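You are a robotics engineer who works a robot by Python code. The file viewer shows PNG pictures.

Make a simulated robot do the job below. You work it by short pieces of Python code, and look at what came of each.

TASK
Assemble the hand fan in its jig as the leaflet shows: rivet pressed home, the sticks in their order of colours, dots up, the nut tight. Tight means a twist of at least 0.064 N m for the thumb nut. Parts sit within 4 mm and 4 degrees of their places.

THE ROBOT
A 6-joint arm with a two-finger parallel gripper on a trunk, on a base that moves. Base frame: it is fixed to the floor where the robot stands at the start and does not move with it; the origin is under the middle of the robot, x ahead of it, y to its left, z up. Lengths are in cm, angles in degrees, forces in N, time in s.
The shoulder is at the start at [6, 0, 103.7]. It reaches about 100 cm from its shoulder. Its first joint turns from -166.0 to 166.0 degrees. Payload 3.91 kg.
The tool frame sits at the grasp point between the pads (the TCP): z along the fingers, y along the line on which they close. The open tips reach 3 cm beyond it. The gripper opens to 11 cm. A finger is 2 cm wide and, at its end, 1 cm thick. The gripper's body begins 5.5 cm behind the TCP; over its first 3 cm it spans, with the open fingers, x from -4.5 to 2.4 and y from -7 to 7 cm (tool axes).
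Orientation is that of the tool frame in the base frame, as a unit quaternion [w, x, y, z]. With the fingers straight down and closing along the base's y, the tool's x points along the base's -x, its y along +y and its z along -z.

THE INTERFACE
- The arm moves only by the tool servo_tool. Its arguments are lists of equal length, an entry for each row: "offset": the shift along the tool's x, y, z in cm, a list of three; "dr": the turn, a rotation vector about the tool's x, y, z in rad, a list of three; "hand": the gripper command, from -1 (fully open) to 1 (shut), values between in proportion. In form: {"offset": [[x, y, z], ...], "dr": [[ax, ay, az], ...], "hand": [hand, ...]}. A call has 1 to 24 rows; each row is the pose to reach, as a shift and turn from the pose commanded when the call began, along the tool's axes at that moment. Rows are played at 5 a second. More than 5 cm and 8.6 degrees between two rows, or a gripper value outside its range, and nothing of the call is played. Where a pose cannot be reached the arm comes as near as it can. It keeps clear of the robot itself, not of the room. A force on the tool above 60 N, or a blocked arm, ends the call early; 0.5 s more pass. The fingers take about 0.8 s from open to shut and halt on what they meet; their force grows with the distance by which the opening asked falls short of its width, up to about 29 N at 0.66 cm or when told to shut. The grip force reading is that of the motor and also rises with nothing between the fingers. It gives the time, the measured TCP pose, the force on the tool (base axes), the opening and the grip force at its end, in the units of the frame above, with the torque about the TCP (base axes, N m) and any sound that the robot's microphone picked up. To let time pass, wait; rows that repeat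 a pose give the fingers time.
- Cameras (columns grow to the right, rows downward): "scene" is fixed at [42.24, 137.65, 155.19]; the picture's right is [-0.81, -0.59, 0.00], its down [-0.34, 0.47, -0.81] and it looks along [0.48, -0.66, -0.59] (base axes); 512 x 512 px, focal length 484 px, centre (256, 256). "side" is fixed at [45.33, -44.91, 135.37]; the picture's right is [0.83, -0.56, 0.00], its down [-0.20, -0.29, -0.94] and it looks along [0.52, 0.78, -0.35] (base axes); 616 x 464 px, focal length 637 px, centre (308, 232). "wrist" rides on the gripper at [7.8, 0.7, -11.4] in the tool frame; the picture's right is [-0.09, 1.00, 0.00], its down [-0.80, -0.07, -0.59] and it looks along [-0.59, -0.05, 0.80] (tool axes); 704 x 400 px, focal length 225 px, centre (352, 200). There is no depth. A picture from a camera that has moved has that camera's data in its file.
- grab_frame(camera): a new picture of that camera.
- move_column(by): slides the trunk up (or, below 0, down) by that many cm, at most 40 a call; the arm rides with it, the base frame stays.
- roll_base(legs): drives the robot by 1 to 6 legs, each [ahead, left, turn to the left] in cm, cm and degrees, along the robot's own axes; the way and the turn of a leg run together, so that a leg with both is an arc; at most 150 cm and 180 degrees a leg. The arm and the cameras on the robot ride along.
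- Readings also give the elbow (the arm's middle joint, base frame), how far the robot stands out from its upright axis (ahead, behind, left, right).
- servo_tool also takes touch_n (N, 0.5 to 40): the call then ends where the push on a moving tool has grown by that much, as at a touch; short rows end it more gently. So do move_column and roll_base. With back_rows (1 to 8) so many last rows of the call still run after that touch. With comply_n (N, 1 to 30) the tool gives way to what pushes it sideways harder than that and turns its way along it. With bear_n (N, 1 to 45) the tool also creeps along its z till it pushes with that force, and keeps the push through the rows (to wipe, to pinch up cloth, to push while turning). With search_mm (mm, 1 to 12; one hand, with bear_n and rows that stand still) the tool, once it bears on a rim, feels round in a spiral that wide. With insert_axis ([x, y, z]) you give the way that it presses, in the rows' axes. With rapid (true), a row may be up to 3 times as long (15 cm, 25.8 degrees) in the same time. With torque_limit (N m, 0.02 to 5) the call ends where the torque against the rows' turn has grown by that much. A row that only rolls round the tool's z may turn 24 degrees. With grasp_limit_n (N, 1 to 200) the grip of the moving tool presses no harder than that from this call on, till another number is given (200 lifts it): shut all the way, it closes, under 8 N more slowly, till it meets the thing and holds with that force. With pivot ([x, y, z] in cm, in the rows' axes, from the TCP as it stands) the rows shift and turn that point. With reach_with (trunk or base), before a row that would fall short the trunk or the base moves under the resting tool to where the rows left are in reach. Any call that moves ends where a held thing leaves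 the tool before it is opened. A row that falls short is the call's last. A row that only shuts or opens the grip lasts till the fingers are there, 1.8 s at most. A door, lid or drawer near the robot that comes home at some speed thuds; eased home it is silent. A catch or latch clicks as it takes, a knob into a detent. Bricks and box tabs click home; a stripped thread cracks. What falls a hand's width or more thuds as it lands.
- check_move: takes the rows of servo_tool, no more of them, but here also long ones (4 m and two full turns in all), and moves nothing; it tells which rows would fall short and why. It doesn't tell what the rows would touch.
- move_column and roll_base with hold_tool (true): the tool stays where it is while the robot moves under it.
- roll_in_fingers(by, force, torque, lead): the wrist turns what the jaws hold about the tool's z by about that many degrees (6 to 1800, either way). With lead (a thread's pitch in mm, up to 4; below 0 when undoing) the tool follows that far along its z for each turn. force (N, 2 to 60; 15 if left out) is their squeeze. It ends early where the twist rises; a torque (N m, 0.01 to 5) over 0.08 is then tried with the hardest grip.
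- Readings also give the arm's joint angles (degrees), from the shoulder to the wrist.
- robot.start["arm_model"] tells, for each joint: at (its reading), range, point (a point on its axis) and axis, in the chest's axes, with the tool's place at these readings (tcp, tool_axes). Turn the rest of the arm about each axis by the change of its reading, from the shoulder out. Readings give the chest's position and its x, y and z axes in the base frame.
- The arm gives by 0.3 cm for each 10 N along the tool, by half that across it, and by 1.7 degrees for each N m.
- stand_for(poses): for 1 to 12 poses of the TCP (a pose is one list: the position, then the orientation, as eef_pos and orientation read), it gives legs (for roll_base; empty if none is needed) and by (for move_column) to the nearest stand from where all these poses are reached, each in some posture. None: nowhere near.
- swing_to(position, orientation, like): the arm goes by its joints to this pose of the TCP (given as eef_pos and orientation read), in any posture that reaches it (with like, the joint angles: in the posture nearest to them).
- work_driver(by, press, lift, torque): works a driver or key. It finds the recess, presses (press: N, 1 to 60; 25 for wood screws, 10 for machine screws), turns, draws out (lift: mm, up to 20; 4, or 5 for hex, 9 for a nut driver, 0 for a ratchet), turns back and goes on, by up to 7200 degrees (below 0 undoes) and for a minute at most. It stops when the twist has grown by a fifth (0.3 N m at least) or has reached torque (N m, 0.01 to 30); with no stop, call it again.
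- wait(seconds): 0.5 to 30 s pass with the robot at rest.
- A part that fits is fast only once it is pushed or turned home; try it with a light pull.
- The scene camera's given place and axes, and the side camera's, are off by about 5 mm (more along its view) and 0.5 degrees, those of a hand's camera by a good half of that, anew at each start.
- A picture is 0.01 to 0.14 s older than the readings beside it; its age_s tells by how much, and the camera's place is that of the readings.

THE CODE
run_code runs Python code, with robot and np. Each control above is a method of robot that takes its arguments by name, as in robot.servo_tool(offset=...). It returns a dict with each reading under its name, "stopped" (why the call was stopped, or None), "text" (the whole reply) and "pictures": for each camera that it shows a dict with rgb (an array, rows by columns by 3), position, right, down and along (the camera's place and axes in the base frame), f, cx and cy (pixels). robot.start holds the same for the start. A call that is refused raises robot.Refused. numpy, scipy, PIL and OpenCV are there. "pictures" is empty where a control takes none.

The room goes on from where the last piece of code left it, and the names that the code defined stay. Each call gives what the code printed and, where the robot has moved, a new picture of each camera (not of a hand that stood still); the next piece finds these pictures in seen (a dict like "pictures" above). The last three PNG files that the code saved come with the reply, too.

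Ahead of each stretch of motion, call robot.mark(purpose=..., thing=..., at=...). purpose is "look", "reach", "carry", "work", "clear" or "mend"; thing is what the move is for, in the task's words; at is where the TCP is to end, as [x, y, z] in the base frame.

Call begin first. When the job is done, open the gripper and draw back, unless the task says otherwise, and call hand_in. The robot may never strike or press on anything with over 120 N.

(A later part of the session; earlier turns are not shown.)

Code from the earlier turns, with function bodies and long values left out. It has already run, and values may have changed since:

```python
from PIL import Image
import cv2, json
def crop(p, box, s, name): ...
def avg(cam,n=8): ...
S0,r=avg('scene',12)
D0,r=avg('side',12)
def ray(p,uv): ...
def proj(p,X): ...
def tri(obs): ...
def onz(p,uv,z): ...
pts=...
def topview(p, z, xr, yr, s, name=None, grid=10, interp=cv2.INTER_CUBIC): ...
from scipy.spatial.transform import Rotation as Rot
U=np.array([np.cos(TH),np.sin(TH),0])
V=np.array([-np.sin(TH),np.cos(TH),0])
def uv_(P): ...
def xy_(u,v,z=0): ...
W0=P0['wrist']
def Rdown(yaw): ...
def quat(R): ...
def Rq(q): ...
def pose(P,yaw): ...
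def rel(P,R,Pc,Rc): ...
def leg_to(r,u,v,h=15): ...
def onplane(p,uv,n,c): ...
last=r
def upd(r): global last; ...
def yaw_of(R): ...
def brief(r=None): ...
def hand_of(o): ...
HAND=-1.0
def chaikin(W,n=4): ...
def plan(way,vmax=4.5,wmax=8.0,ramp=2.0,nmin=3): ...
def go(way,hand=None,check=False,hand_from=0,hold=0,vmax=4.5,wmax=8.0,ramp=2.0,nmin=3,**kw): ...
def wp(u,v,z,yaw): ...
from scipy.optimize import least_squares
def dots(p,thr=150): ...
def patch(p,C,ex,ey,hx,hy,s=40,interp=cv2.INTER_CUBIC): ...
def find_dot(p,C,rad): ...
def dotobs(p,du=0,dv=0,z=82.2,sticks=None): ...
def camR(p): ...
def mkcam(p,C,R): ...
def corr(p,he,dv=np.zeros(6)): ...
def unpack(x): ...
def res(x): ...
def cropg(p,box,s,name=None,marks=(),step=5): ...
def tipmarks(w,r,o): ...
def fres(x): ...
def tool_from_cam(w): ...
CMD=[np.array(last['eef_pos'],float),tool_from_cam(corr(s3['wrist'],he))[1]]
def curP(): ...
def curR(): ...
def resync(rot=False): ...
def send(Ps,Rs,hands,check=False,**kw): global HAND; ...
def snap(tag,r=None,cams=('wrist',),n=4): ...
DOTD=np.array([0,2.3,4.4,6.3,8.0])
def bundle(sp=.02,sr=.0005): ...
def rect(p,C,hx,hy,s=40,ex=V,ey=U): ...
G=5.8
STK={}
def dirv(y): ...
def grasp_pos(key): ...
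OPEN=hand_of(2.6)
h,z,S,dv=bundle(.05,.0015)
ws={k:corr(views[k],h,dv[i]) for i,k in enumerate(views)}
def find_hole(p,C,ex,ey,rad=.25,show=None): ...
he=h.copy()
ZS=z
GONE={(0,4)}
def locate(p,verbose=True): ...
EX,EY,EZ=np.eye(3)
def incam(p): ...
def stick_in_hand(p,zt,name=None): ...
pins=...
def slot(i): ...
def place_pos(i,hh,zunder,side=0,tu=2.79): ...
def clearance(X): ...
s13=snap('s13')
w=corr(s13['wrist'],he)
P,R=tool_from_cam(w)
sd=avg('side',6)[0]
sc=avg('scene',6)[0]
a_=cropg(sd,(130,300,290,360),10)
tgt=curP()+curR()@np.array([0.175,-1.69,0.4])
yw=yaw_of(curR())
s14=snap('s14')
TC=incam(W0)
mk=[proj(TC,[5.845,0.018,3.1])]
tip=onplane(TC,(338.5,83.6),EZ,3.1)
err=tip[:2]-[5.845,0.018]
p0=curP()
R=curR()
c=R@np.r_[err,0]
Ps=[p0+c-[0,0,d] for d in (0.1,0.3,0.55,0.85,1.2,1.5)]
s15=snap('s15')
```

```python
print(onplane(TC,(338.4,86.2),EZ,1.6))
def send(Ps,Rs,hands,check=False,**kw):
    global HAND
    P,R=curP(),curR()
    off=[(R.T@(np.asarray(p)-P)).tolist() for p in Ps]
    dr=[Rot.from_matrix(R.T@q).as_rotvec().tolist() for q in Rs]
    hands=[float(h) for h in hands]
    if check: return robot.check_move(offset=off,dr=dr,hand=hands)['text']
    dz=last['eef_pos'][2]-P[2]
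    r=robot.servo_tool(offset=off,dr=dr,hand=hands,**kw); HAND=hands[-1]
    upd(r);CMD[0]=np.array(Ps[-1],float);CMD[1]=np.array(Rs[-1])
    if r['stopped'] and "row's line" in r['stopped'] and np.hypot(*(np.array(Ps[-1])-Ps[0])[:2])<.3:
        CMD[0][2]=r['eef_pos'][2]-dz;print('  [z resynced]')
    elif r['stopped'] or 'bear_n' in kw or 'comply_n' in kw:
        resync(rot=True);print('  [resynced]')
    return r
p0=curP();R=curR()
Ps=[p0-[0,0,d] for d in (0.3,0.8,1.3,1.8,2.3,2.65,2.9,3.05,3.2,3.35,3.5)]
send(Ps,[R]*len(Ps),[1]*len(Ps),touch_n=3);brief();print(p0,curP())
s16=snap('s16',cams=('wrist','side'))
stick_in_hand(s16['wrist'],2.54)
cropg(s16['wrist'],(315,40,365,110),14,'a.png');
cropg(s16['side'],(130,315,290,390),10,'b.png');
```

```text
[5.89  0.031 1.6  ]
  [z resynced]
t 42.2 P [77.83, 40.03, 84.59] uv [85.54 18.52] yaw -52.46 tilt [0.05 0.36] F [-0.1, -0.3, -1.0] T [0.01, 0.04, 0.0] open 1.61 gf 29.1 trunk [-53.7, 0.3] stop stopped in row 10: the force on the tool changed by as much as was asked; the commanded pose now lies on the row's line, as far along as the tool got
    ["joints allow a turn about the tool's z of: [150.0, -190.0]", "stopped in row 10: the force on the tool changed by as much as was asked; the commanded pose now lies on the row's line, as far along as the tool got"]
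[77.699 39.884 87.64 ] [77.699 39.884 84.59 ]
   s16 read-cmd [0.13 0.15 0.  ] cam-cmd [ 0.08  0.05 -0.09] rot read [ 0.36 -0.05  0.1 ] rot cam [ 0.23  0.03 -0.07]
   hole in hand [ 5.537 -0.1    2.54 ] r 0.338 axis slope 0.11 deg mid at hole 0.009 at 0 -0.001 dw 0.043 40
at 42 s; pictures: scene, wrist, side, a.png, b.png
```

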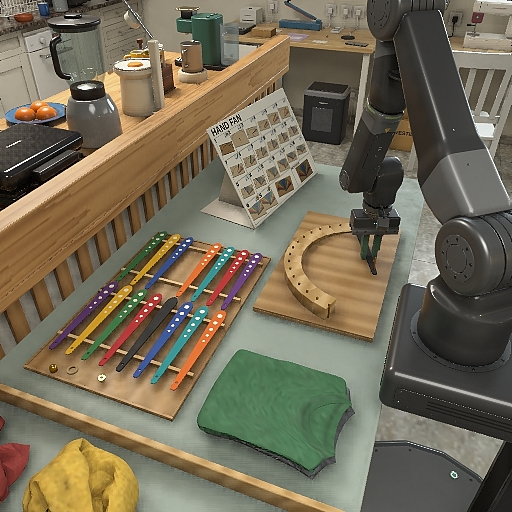

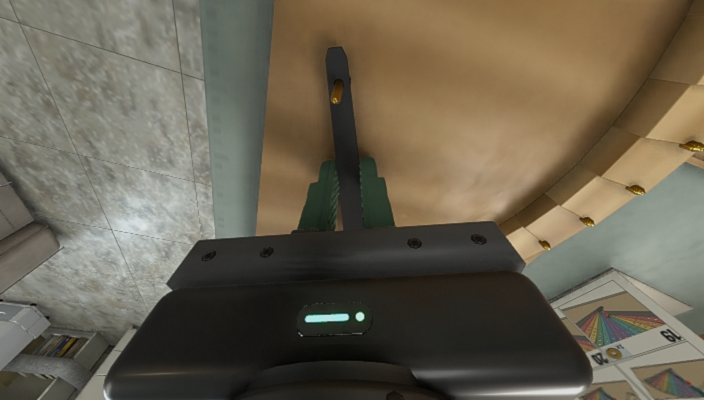

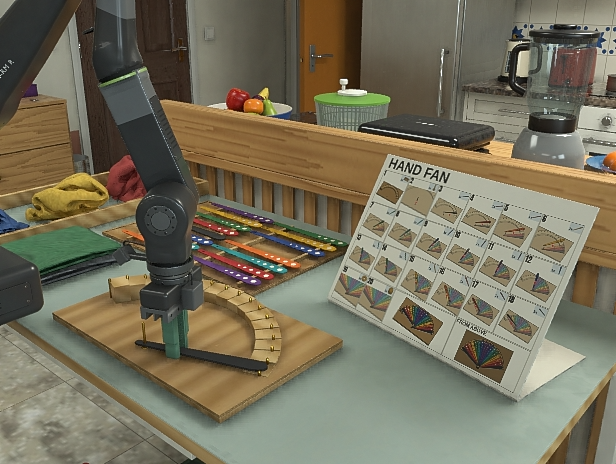

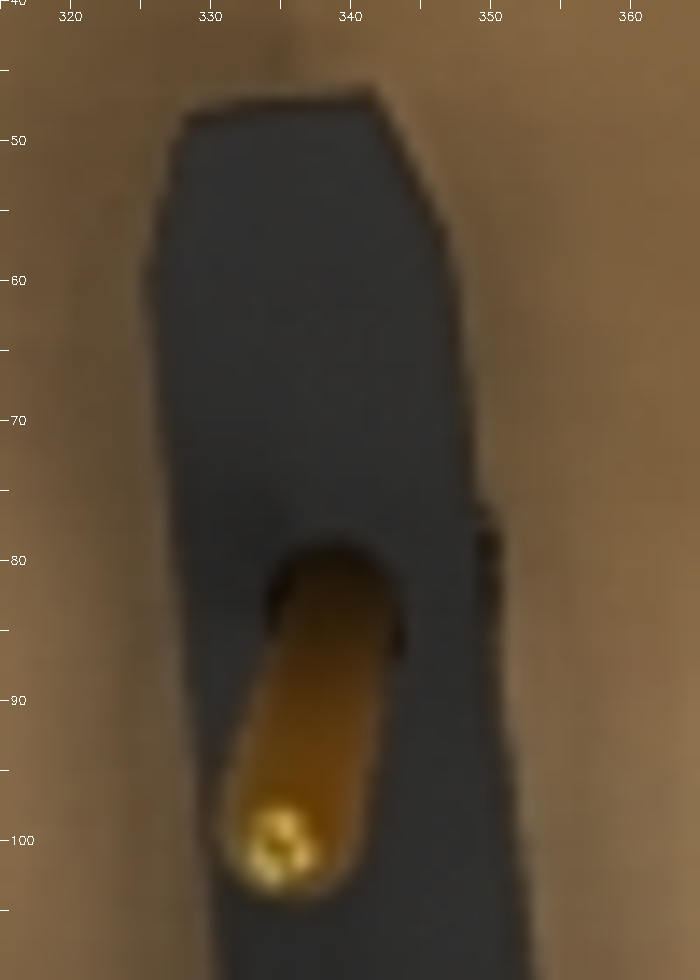

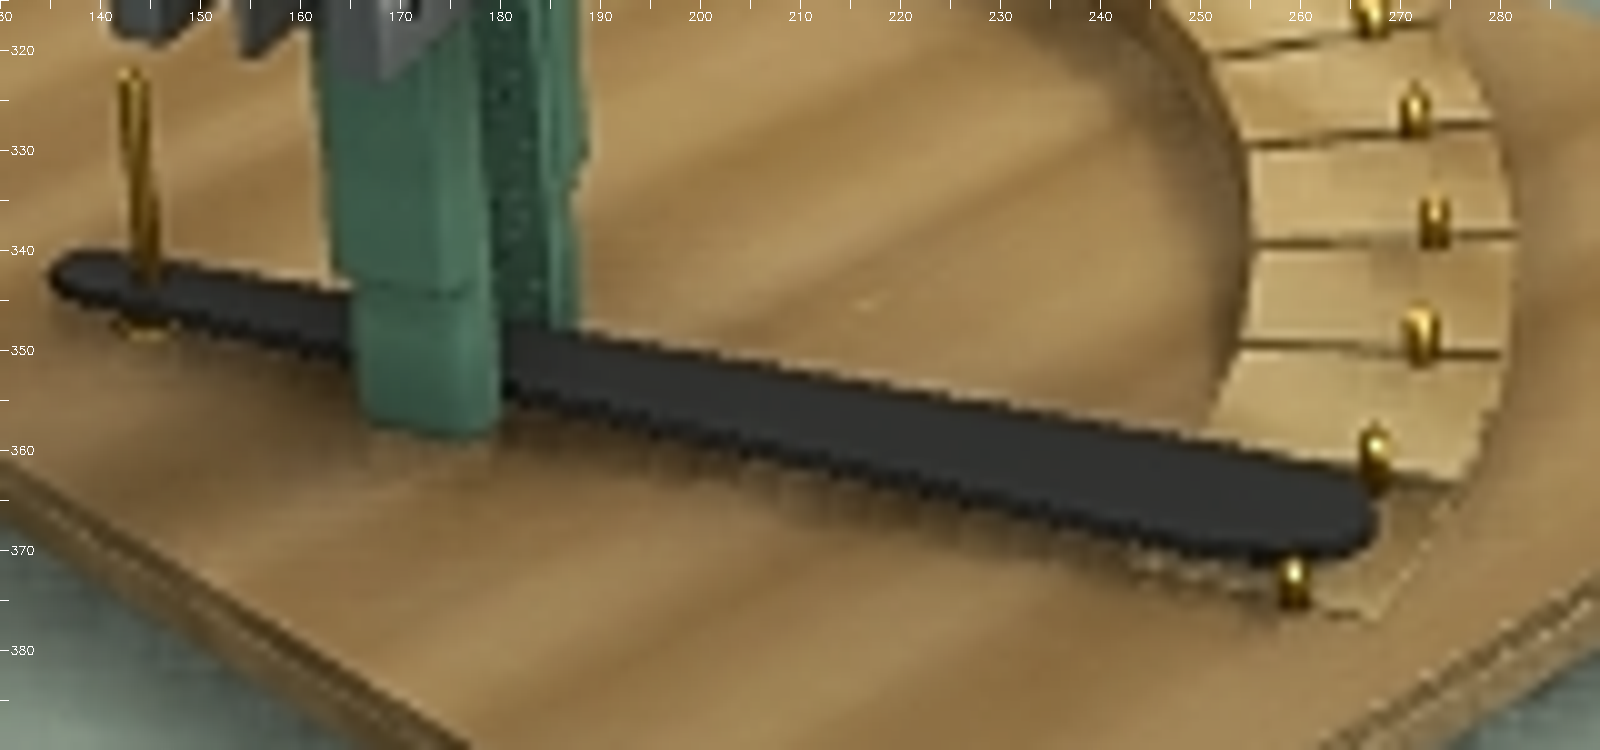

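```python
HOLE=np.array([74.40,44.71,81.22])
def pnp(p,Xs,qs,pr=(.6,.012)):
    so=least_squares(lambda d:np.r_[((proj(corr(p,np.zeros(6),d),Xs)-qs)/.3).ravel(),d/np.r_[[pr[0]]*3,[pr[1]]*3]],np.zeros(6),loss='soft_l1')
    print(len(Xs),so.x[:3].round(2),np.degrees(so.x[3:]).round(2),np.median(np.abs(so.fun[:-6]))*.3);return corr(p,np.zeros(6),so.x)
def dotX(i,j): return xy_(S[i,0]+DOTD[j]*S[i,2],S[i,1]+DOTD[j],ZS)
jc=[xy_(106.24,1.36,81.22),xy_(106.29,46.3,81.22)]
Xs=[HOLE,jc[0],jc[1],dotX(0,0),dotX(7,0),dotX(8,0),dotX(15,0),[109.065,107.358,80.4],[109.065,107.358,85.0],[HOLE[0],HOLE[1],85.8]]
qS=[(373.1,272),(308,211),(253.75,307.5),pts['purpdot'][0],pts['greendot'][0],pts['ordot'][0],pts['purp2dot'][0],(72.1,368.3),(66.9,353.9),(375.8,257.6)]
qD=[(145.7,346.9),(342.6,340),(175,268),pts['purpdot'][1],pts['greendot'][1],pts['ordot'][1],pts['purp2dot'][1],(186.2,210),(185.6,194),(143.1,321.9)]
SC=pnp(S0,np.array(Xs),np.array(qS));SD=pnp(D0,np.array(Xs),np.array(qD))
print((proj(SC,Xs)-qS).round(1).T,(proj(SD,Xs)-qD).round(1).T,sep='\n')
def withcal(p,c): q=dict(c);q['rgb']=p['rgb'];return q
prof=np.array([(-1.7,.33),(-1.1,.58),(0,.625),(19,1.3),(20.2,1.1),(20.9,.7),(21.3,0)])
def outline(hole,yaw,z):
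    d=dirv(yaw);n=dirv(yaw+90);h=np.array([hole[0],hole[1],z])
    return np.array([h+a*d+b*n for a,b in prof]+[h+a*d-b*n for a,b in prof[::-1]])
sp=np.array([(259.3,372),(267.5,358.8),(272,346.8),(273.3,336),(271.5,324.5)])
for i,q in enumerate(sp):
    X,e=tri([(SD,q),(ws['s1'],pins[i])]);d=X-HOLE;print(i,np.hypot(*d[:2]).round(2),(np.degrees(np.arctan2(d[1],d[0]))-9*i).round(2),d[2].round(2),e)
cropg(s16['side'],(130,315,290,390),10,'b.png',marks=proj(SD,outline(HOLE,slot(0),81.8)));
```

```text
10 [ 0.65  0.16 -0.64] [ 0.06  0.36 -0.01] 0.1920697820124531
10 [ 0.49  0.27 -0.51] [-0.06 -0.23 -0.04] 0.31855580419662033
[[-0.3  0.6 -0.3  0.1  0.   0.4  0.3 -0.  -0.1 -0.2]
 [ 0.3  0.1 -0.7  0.1 -0.  -0.  -0.2  1.8  0.  -0.3]]
[[-0.   0.  -1.5  0.2 -0.5  0.5 -0.4  0.5  0.   0.1]
 [ 0.1  0.4 -0.4 -0.2 -0.1 -0.5 -0.3  1.   0.5  0. ]]
0 20.59 -57.15 0.57 [array([-0.5,  0.4]), array([-0.1,  0.6])]
1 20.61 -57.19 0.96 [array([-0.5,  0.4]), array([-0.1,  0.6])]
2 20.57 -57.12 1.16 [array([-0.5,  0.5]), array([-0.1,  0.7])]
3 20.61 -57.31 1.33 [array([-0.3,  0.3]), array([-0.1,  0.4])]
4 20.57 -57.08 1.6 [array([-0.5,  0.5]), array([-0.2,  0.7])]
at 42 s; pictures: b.png
```

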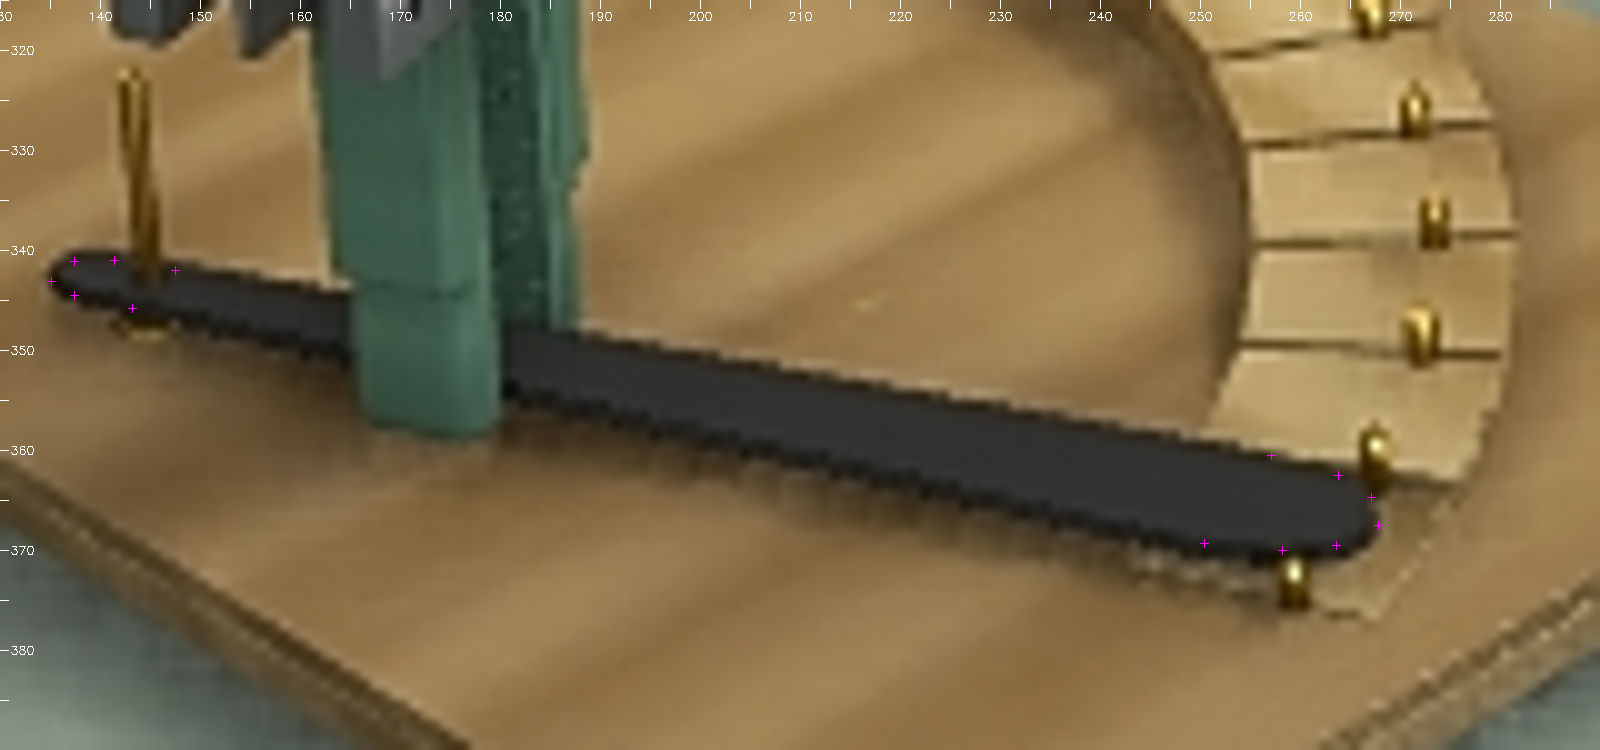

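```python
def slot(i): return -52.62+9*i
ORDER=[(0,4),(0,1),(0,3),(0,6),(0,7),(0,2),(0,5),(0,0),(1,7),(1,2),(1,1),(1,5),(1,6),(1,0),(1,4),(1,3)]
print([STK[k]['col'] for k in ORDER])
OFF_R=np.array([0.07,0.15,-0.27])   # true minus commanded, at the rack
DEPTH=0.36
def grasp_pos(key):
    s_=STK[key];p=s_['hole']+G*dirv(s_['yaw']);p[2]=ZS-DEPTH+3;return p
def release(i):
    robot.mark(purpose='clear',thing=STK[ORDER[i]]['col']+' stick',at=(curP()+[0,0,5]).tolist())
    send([curP()],[curR()],[OPEN])
def fetch(i):
    key=ORDER[i];gp=grasp_pos(key)-OFF_R;gy=STK[key]['yaw']
    robot.mark(purpose='reach',thing=STK[key]['col']+' stick',at=(gp+OFF_R).tolist())
    p=curP();y0=yaw_of(curR());d=gp-p;d[2]=0;d/=np.linalg.norm(d);zc=max(92.5,p[2]+5)
    dy=gy-y0
    way=[[p[0],p[1],p[2]+2.5,y0],list((p+d*1.5)[:2])+[zc,y0+.04*dy],list((gp-d*2)[:2])+[92.5,gy-.04*dy],[gp[0],gp[1],gp[2]+4,gy],list(gp)+[gy]]
    kw=dict(wmax=8.4,ramp=2.0)
    t=go(way,check=True,**kw);assert t.startswith('every row'),t
    go(way,**kw)
    if last['stopped'] or abs(last['force'][2])>3: brief();raise RuntimeError('stopped')
    send([gp],[Rdown(gy)],[1]);brief()
    GONE.add(key)
    s=snap('g%d'%i);w=locate(s['wrist']);P,R=tool_from_cam(w);zt=(R.T@([P[0],P[1],ZS]-P))[2]
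    print('   true-cmd',(P-curP()).round(2),'yaw err %.2f'%(yaw_of(R)-gy),'tilt',np.degrees(R[:2,2]).round(2),'zt %.2f'%zt)
    C,sl,mid=stick_in_hand(s['wrist'],zt)
    return dict(i=i,s=s,zt=zt,C=C,sl=sl,mid=mid,off=P-curP())
release(0);brief()
a=snap('rel0',cams=('wrist','side'))
cropg(a['side'],(130,315,290,390),10,'b.png',marks=proj(SD,outline(HOLE,slot(0),81.55)));
g=fetch(1)
cropg(g['s']['wrist'],(290,20,410,240),5,'a.png');
```

```text
['black', 'red', 'orange', 'yellow', 'green', 'teal', 'blue', 'purple', 'purple', 'blue', 'teal', 'green', 'yellow', 'orange', 'red', 'black']
t 42.9 P [77.83, 40.06, 84.6] uv [85.55 18.55] yaw -52.46 tilt [0.15 0.31] F [0.2, 0.2, 0.4] T [0.0, -0.02, 0.03] open 2.59 gf 0.1 trunk [-53.7, 0.3] stop None
    ['mean force: [0.05, -0.17, 0.62]', "joints allow a turn about the tool's z of: [150.0, -190.0]"]
   rel0 read-cmd [0.13 0.18 0.01] cam-cmd [ 0.01  0.03 -0.15] rot read [ 0.31 -0.15  0.1 ] rot cam [ 0.19 -0.05 -0.06]
t 46.8 P [101.11, 70.89, 84.41] uv [116.01  42.31] yaw -75.30 tilt [0.16 0.02] F [0.4, -0.5, -0.2] T [0.02, 0.03, -0.03] open 1.59 gf 29.3 trunk [-53.7, 0.3] stop None
    ['mean force: [0.04, 0.15, 0.11]', "joints allow a turn about the tool's z of: [80.0, -250.0]"]
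   g1 read-cmd [ 0.2   0.24 -0.04] cam-cmd [ 0.08  0.26 -0.19] rot read [ 0.02 -0.16 -0.06] rot cam [-0.05  0.07 -0.23]
   locate 16 [0.1  0.03 0.01] [ 0.04 -0.02  0.02] med 0.22
   true-cmd [ 0.19  0.3  -0.18] yaw err -0.21 tilt [-0.05 -0.01] zt 2.73
   hole in hand [5.655 0.061 2.729] r 0.280 axis slope 0.34 deg mid at hole 0.068 at 0 0.035 dw 0.008 42
at 47 s; pictures: scene, wrist, side, b.png, a.png
```

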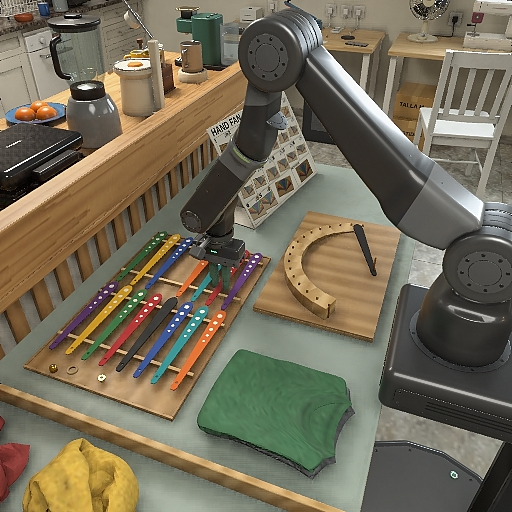

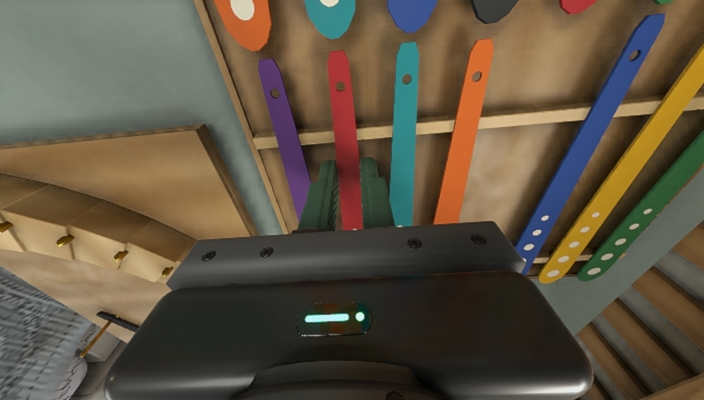

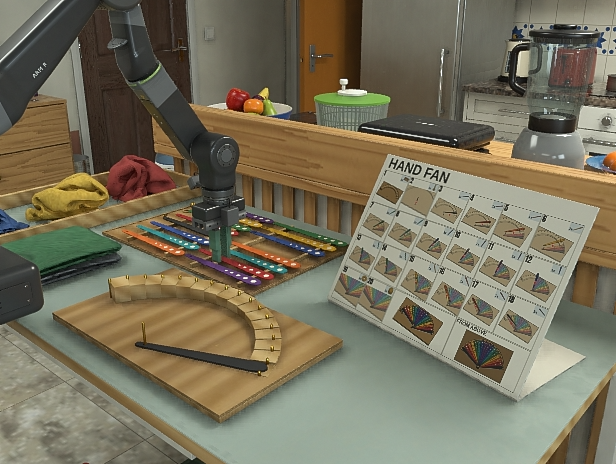

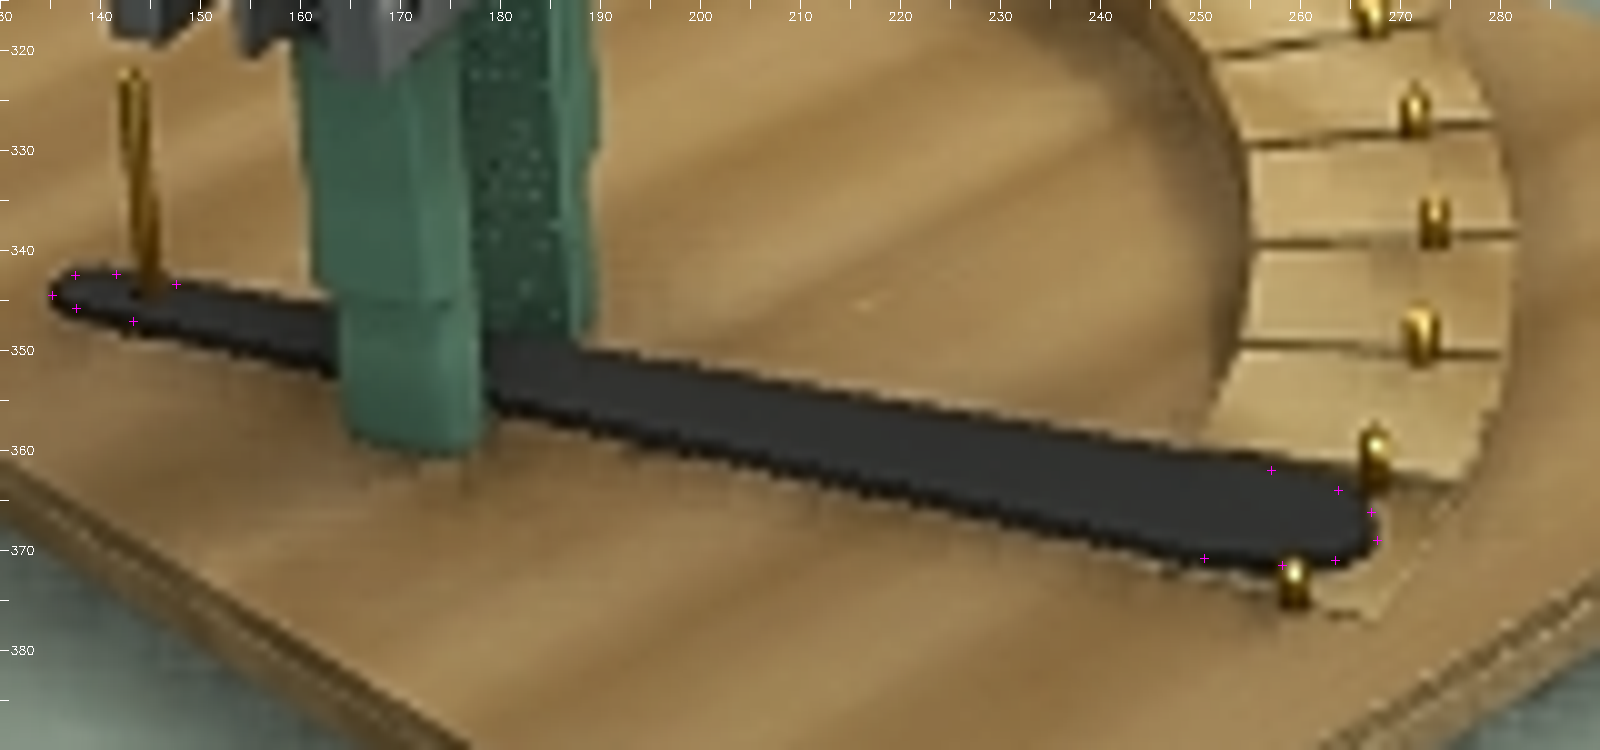

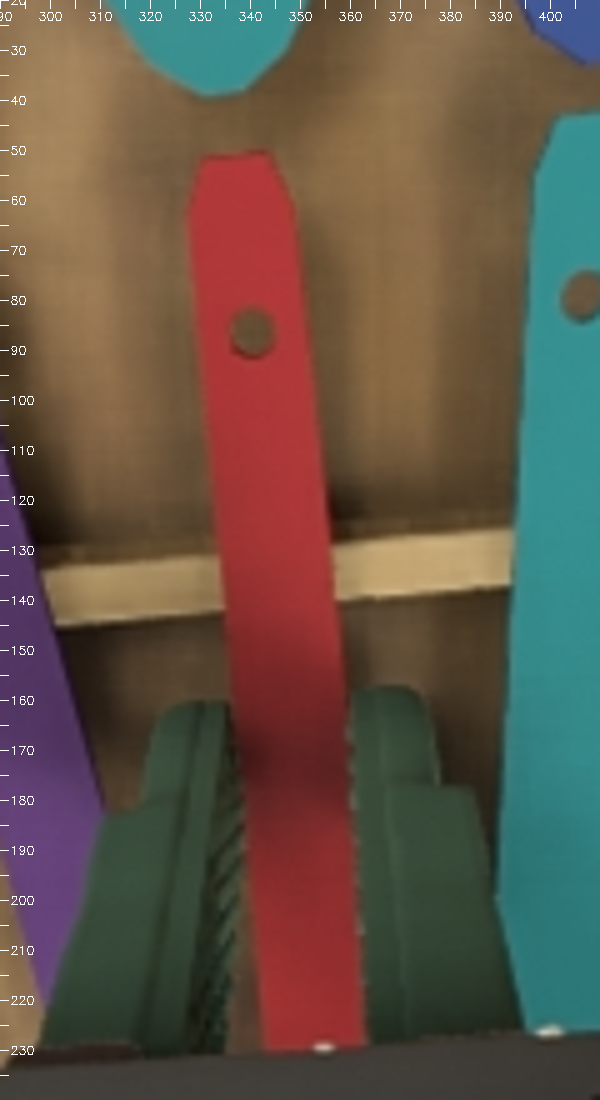

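```python
RIVC=s15['cmd'][0]+s15['cmd'][1]@np.array([5.89,0.031,0]);RIVC[2]=86.04
print(RIVC,s14['cmd'][0]+s14['cmd'][1]@np.array([5.772,-0.053,0]))
def thick(i): return .3 if i in (0,15) else .2
def hole_xy(g): return np.array([g['C'][0]+0.005,(g['C'][1]+g['mid'])/2])
def tipfind(p,hh,ztip):
    c=incam(p);im,A,B,ok=patch(c,[hh[0],hh[1],ztip],EX,EY,.4,.4,100)
    b=im[...,0]+im[...,1]-1.3*im[...,2]
    b=(im[...,0]*.5+im[...,1]*1.0-.8*im[...,2])
    k=np.hypot(*np.mgrid[-22:23,-22:23])/100
    ker=(k<.095)/np.sum(k<.095)-((k>.125)&(k<.19))/np.sum((k>.125)&(k<.19))
    sc=cv2.filter2D(b.astype(np.float32),-1,ker.astype(np.float32));sc[np.hypot(A,B)>.24]=-1e9
    j=np.unravel_index(np.argmax(sc),sc.shape)
    return np.array([A[j],B[j]]),sc[j]
def view_tip(p,hh,ztip,e,name='a.png'):
    c=incam(p);s=600
    im=np.clip(patch(c,[hh[0],hh[1],ztip],EY,-EX,.75,.75,s)[0],0,255).astype(np.uint8);m=im.shape[0]//2
    cv2.drawMarker(im,(m,m),(255,0,255),cv2.MARKER_CROSS,14,1)
    cv2.circle(im,(int(m+e[1]*s),int(m-e[0]*s)),int(.11*s),(0,255,255),1)
    for t in np.arange(-.7,.71,.1): cv2.line(im,(int(m+t*s),0),(int(m+t*s),12),(255,255,255),1);cv2.line(im,(0,int(m+t*s)),(12,int(m+t*s)),(255,255,255),1)
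    Image.fromarray(im).save(name)
def carry(g):
    i=g['i'];hh=hole_xy(g);y1=slot(i)-g['sl']*0+YAWC-g['sl']*SLS
    R=Rdown(y1);hp=RIVC-R@np.r_[hh,0];ztip=g['zt']+.2+.3;hp[2]=RIVC[2]+ztip
    robot.mark(purpose='carry',thing=STK[ORDER[i]]['col']+' stick',at=[float(hp[0]),float(hp[1]),84.4+.2*i])
    p=curP();y0=yaw_of(curR());d=hp-p;d[2]=0;d/=np.linalg.norm(d);dy=y1-y0
    way=[[p[0],p[1],p[2]+3,y0],list((p+d*1.5)[:2])+[92.5,y0+.03*dy],list((hp-d*3)[:2])+[93,y1-.06*dy],[hp[0],hp[1],hp[2]+1.6,y1],list(hp)+[y1]]
    kw=dict(wmax=8.4,ramp=2.5)
    X=plan(way,**kw);cl=clearance(X);print('   rows',len(X),'clear',cl);assert cl[0]>2.5 and cl[1]<146
    t=go(way,check=True,**kw);assert t.startswith('every row'),t
    go(way,**kw);brief();print('   joints',last['joint angles'])
    s=snap('h%d'%i,n=6);g['h']=s;g['ztip']=ztip;g['hh']=hh
    _,sl,mid=stick_in_hand(s['wrist'],g['zt'])
    g['shift']=mid-g['mid']
    e,q=tipfind(s['wrist'],hh,ztip);g['e']=e;print('   tip rel. hole',e,'score %.0f'%q,'stick shift %.3f'%g['shift'])
    view_tip(s['wrist'],hh,ztip,e)
YAWC=0.05;SLS=-1   # stick's world direction = yaw - slope
print('test on first stick',tipfind(s14['wrist'],[5.845,.018],3.1))
# direction check: tool +x,+y in the world
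R=Rdown(0);v=-(R@np.array([1,np.tan(np.radians(1)),0]));print(np.degrees(np.arctan2(v[1],v[0])))
carry(g)
```

```text
[74.143 44.58  86.04 ] [74.16  44.537 89.14 ]
test on first stick (array([-0.05, -0.07]), np.float32(40.01947))
-1.0
   rows 13 clear (np.float64(8.9), np.float64(115.7))
t 49.9 P [78.15, 40.78, 88.98] uv [86.04 19.16] yaw -42.96 tilt [ 0.11 -0.04] F [0.6, -0.3, 0.1] T [-0.01, 0.0, -0.03] open 1.59 gf 29.0 trunk [-53.7, 0.3] stop None
    ["joints allow a turn about the tool's z of: [160.0, -180.0]"]
   joints [49.2, 48.6, 0.0, 106.8, -0.2, 24.5, 9.5]
   h1 read-cmd [-0.07  0.12 -0.29] cam-cmd [-0.04  0.05 -0.43] rot read [-0.04 -0.11  0.27] rot cam [-0.06 -0.04 -0.08]
   hole in hand [5.657 0.058 2.729] r 0.268 axis slope 0.66 deg mid at hole 0.071 at 0 0.006 dw -0.012 42
   tip rel. hole [-0.16  0.03] score 9 stick shift 0.004
at 50 s; pictures: scene, wrist, side, a.png
```

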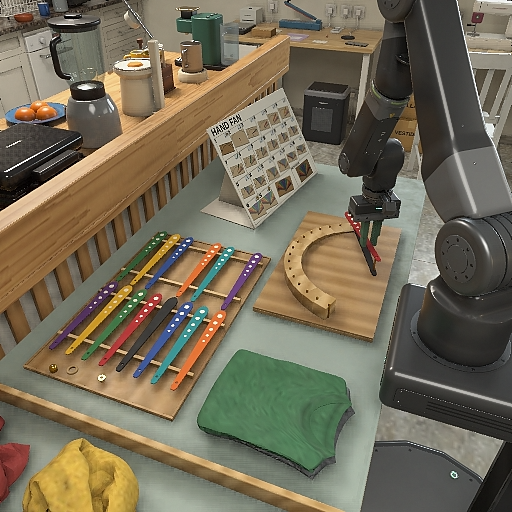

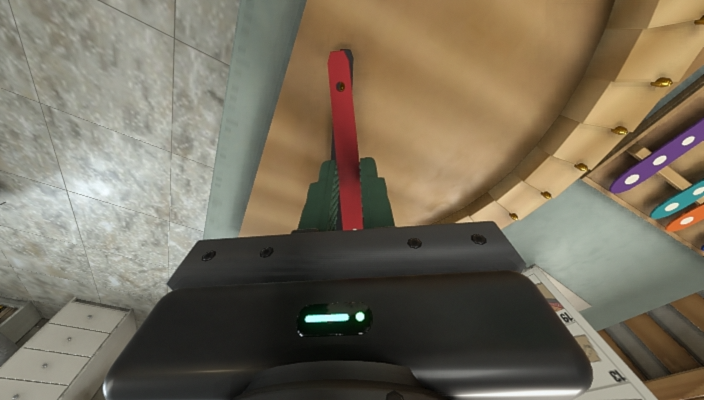

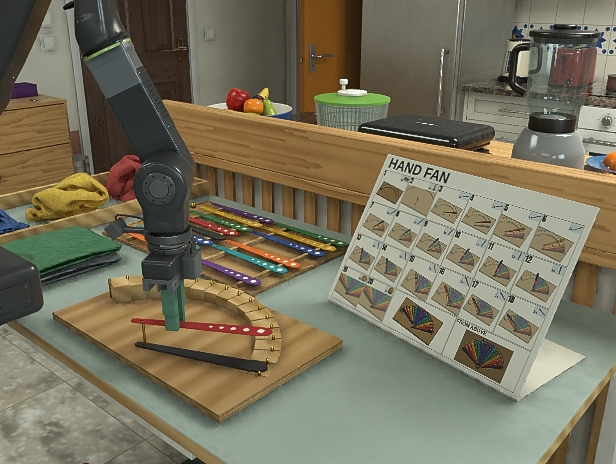

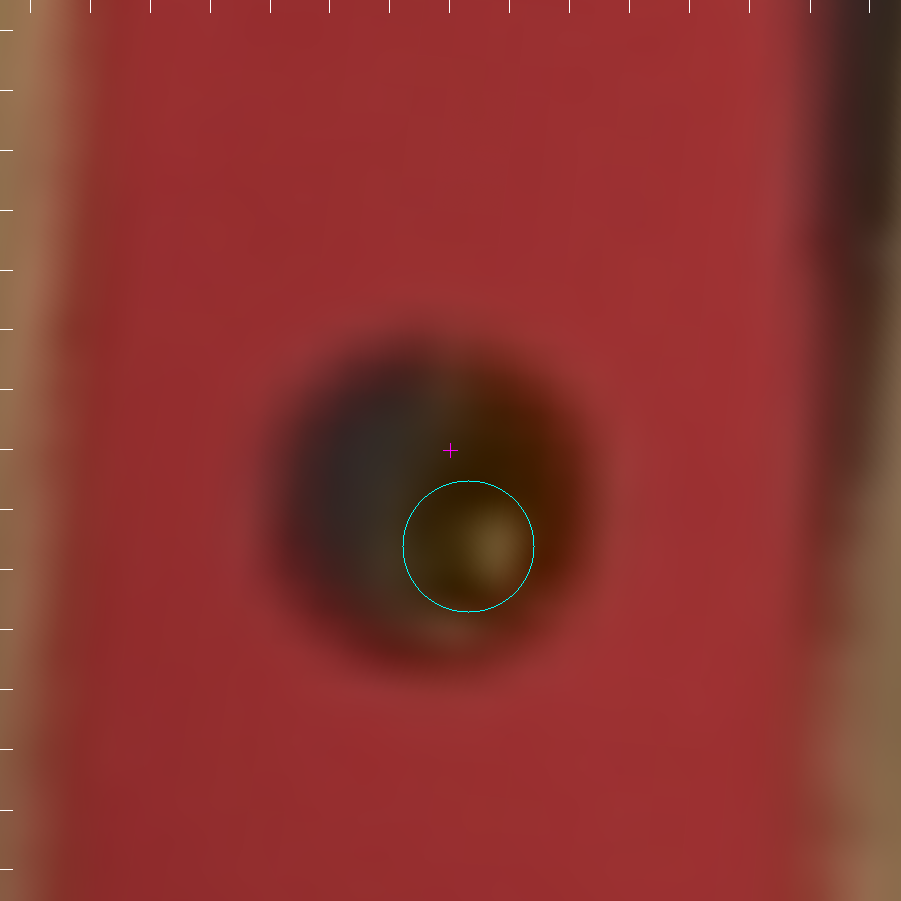

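```python
print(last['robot x, y, heading'],last['chest position'],[ (s['r']['robot x, y, heading'],s['r']['chest position']) for s in (s13,s14,s15)])
big=avg('wrist',16)[0]
def enh(p,hh,zt,s=400,hw=.9):
    im=patch(incam(p),[hh[0],hh[1],zt],EY,-EX,hw,hw,s)[0];im=(np.clip(im/140,0,1)**.8*255).astype(np.uint8);m=im.shape[0]//2
    cv2.drawMarker(im,(m,m),(255,0,255),cv2.MARKER_CROSS,14,1)
    for t in np.arange(-.8,.81,.1): cv2.line(im,(int(m+t*s),0),(int(m+t*s),12),(255,255,255),1);cv2.line(im,(0,int(m+t*s)),(12,int(m+t*s)),(255,255,255),1)
    return im
Image.fromarray(np.hstack([enh(big,g['hh'],3.05),enh(s14['wrist'],[5.845,.018],3.1)])).save('a.png')
sd=avg('side',8)[0];sc=avg('scene',8)[0]
Image.fromarray(np.hstack([cropg(sd,(128,310,168,355),18),cropg(sc,(355,240,395,285),18)])).save('b.png')
ims=[]
for p in (s13['wrist'],s14['wrist'],s15['wrist'],big):
    w=corr(p,he);im=np.clip(patch(w,HOLE+U*8,-V,-U,23,16,16)[0],0,255).astype(np.uint8);ims.append(im)
Image.fromarray(np.vstack([np.hstack(ims[:2]),np.hstack(ims[2:])])).save('c.png')
```

```text
[43.26, 66.65, 15.5] [43.32, 66.58, 112.1] [([43.26, 66.65, 15.5], [43.37, 66.61, 112.08]), ([43.26, 66.65, 15.5], [43.36, 66.59, 112.08]), ([43.26, 66.65, 15.5], [43.37, 66.59, 112.08])]
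at 50 s; pictures: a.png, b.png, c.png
```

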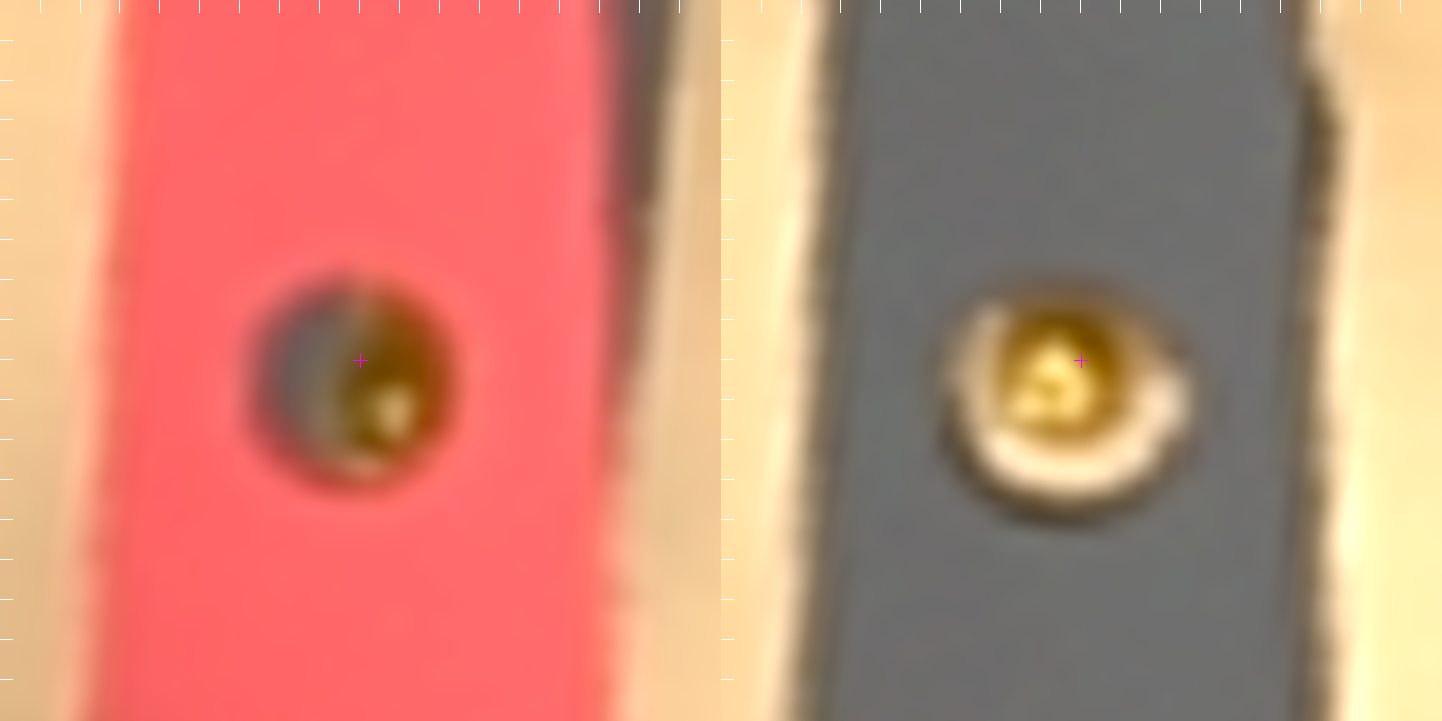

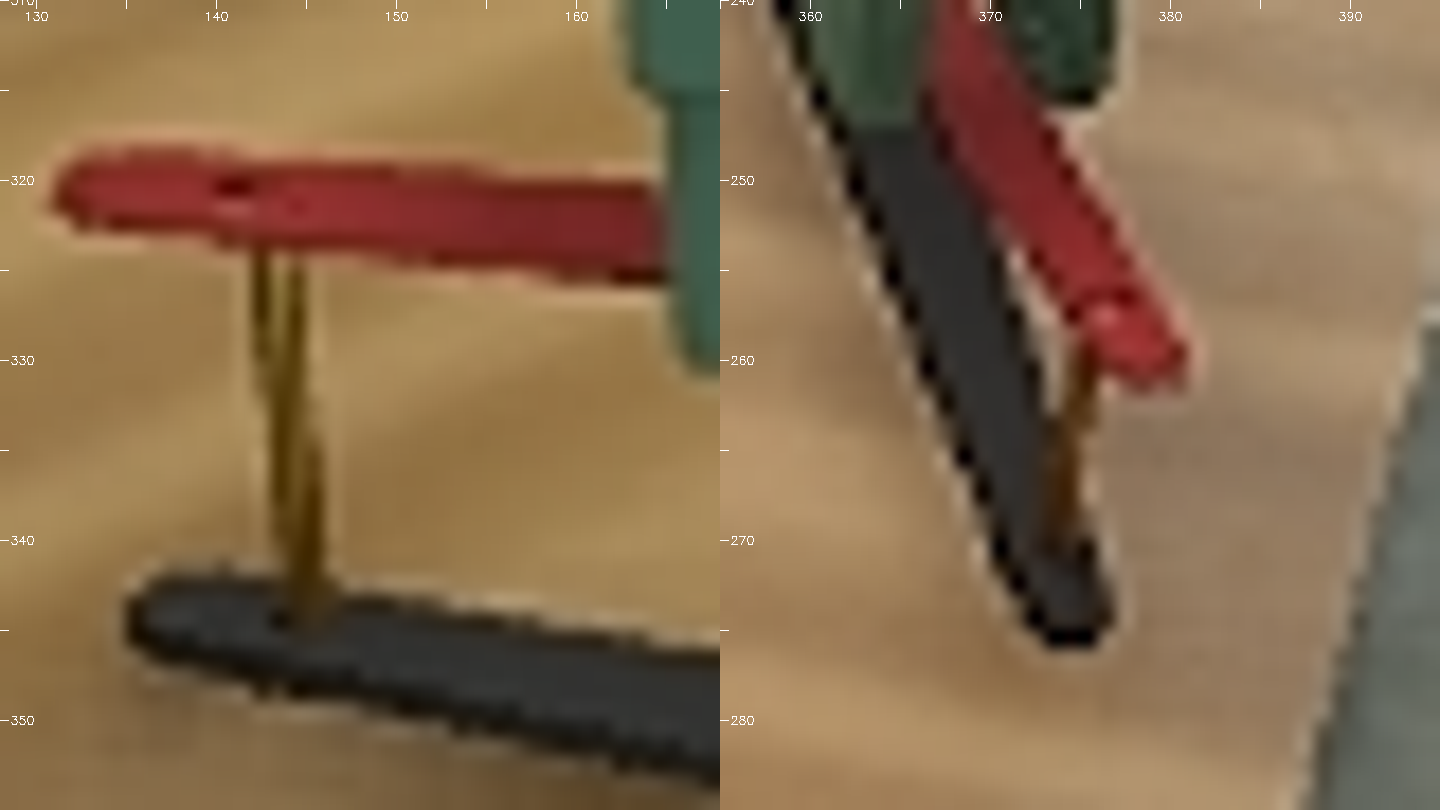

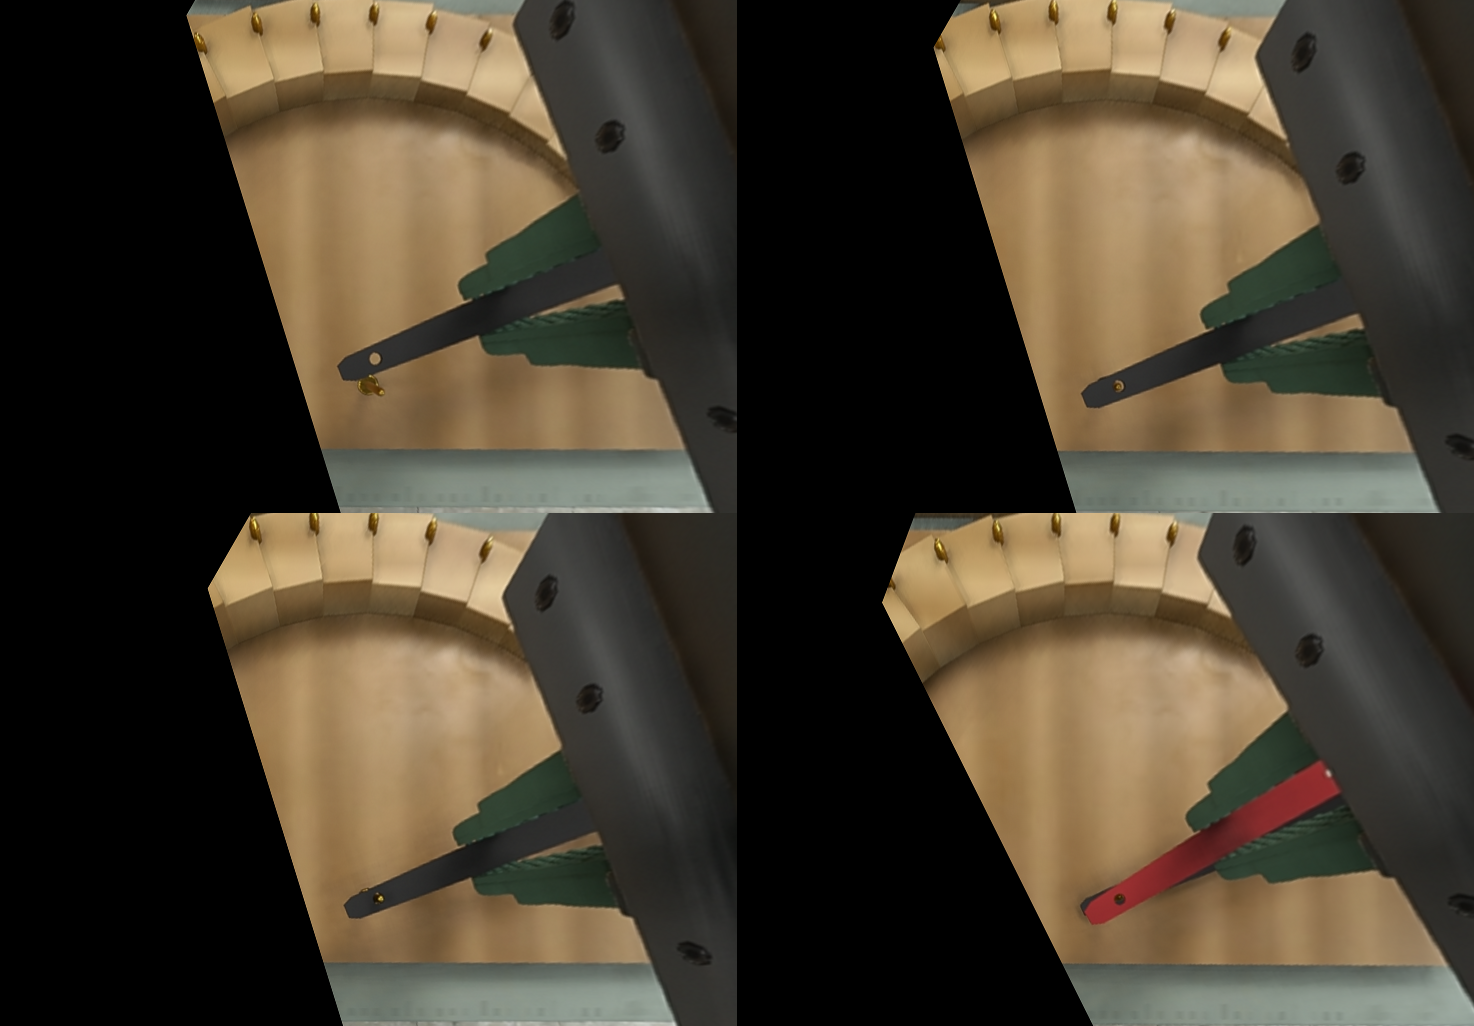

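```python
p0=curP();R=curR();c=R@np.array([-0.13,0.09,0])
send([p0+c],[R],[1]);brief()
s=snap('h1b',n=8)
e,q=tipfind(s['wrist'],g['hh'],3.05);print(e,q)
Image.fromarray(np.hstack([enh(s['wrist'],g['hh'],3.05),enh(big,g['hh'],3.05)])).save('a.png')
```

```text
t 50.4 P [78.39, 40.72, 89.05] uv [86.26 19.04] yaw -42.96 tilt [ 0.06 -0.15] F [0.7, 0.6, 0.7] T [-0.01, 0.02, 0.02] open 1.59 gf 28.9 trunk [-53.7, 0.3] stop None
    ["joints allow a turn about the tool's z of: [160.0, -180.0]"]
   h1b read-cmd [ 0.01  0.09 -0.22] cam-cmd [-0.02  0.24 -0.32] rot read [-0.15 -0.06  0.27] rot cam [-0.02  0.01 -0.04]
[-0.12 -0.05] 23.75477
at 50 s; pictures: scene, wrist, side, a.png
```

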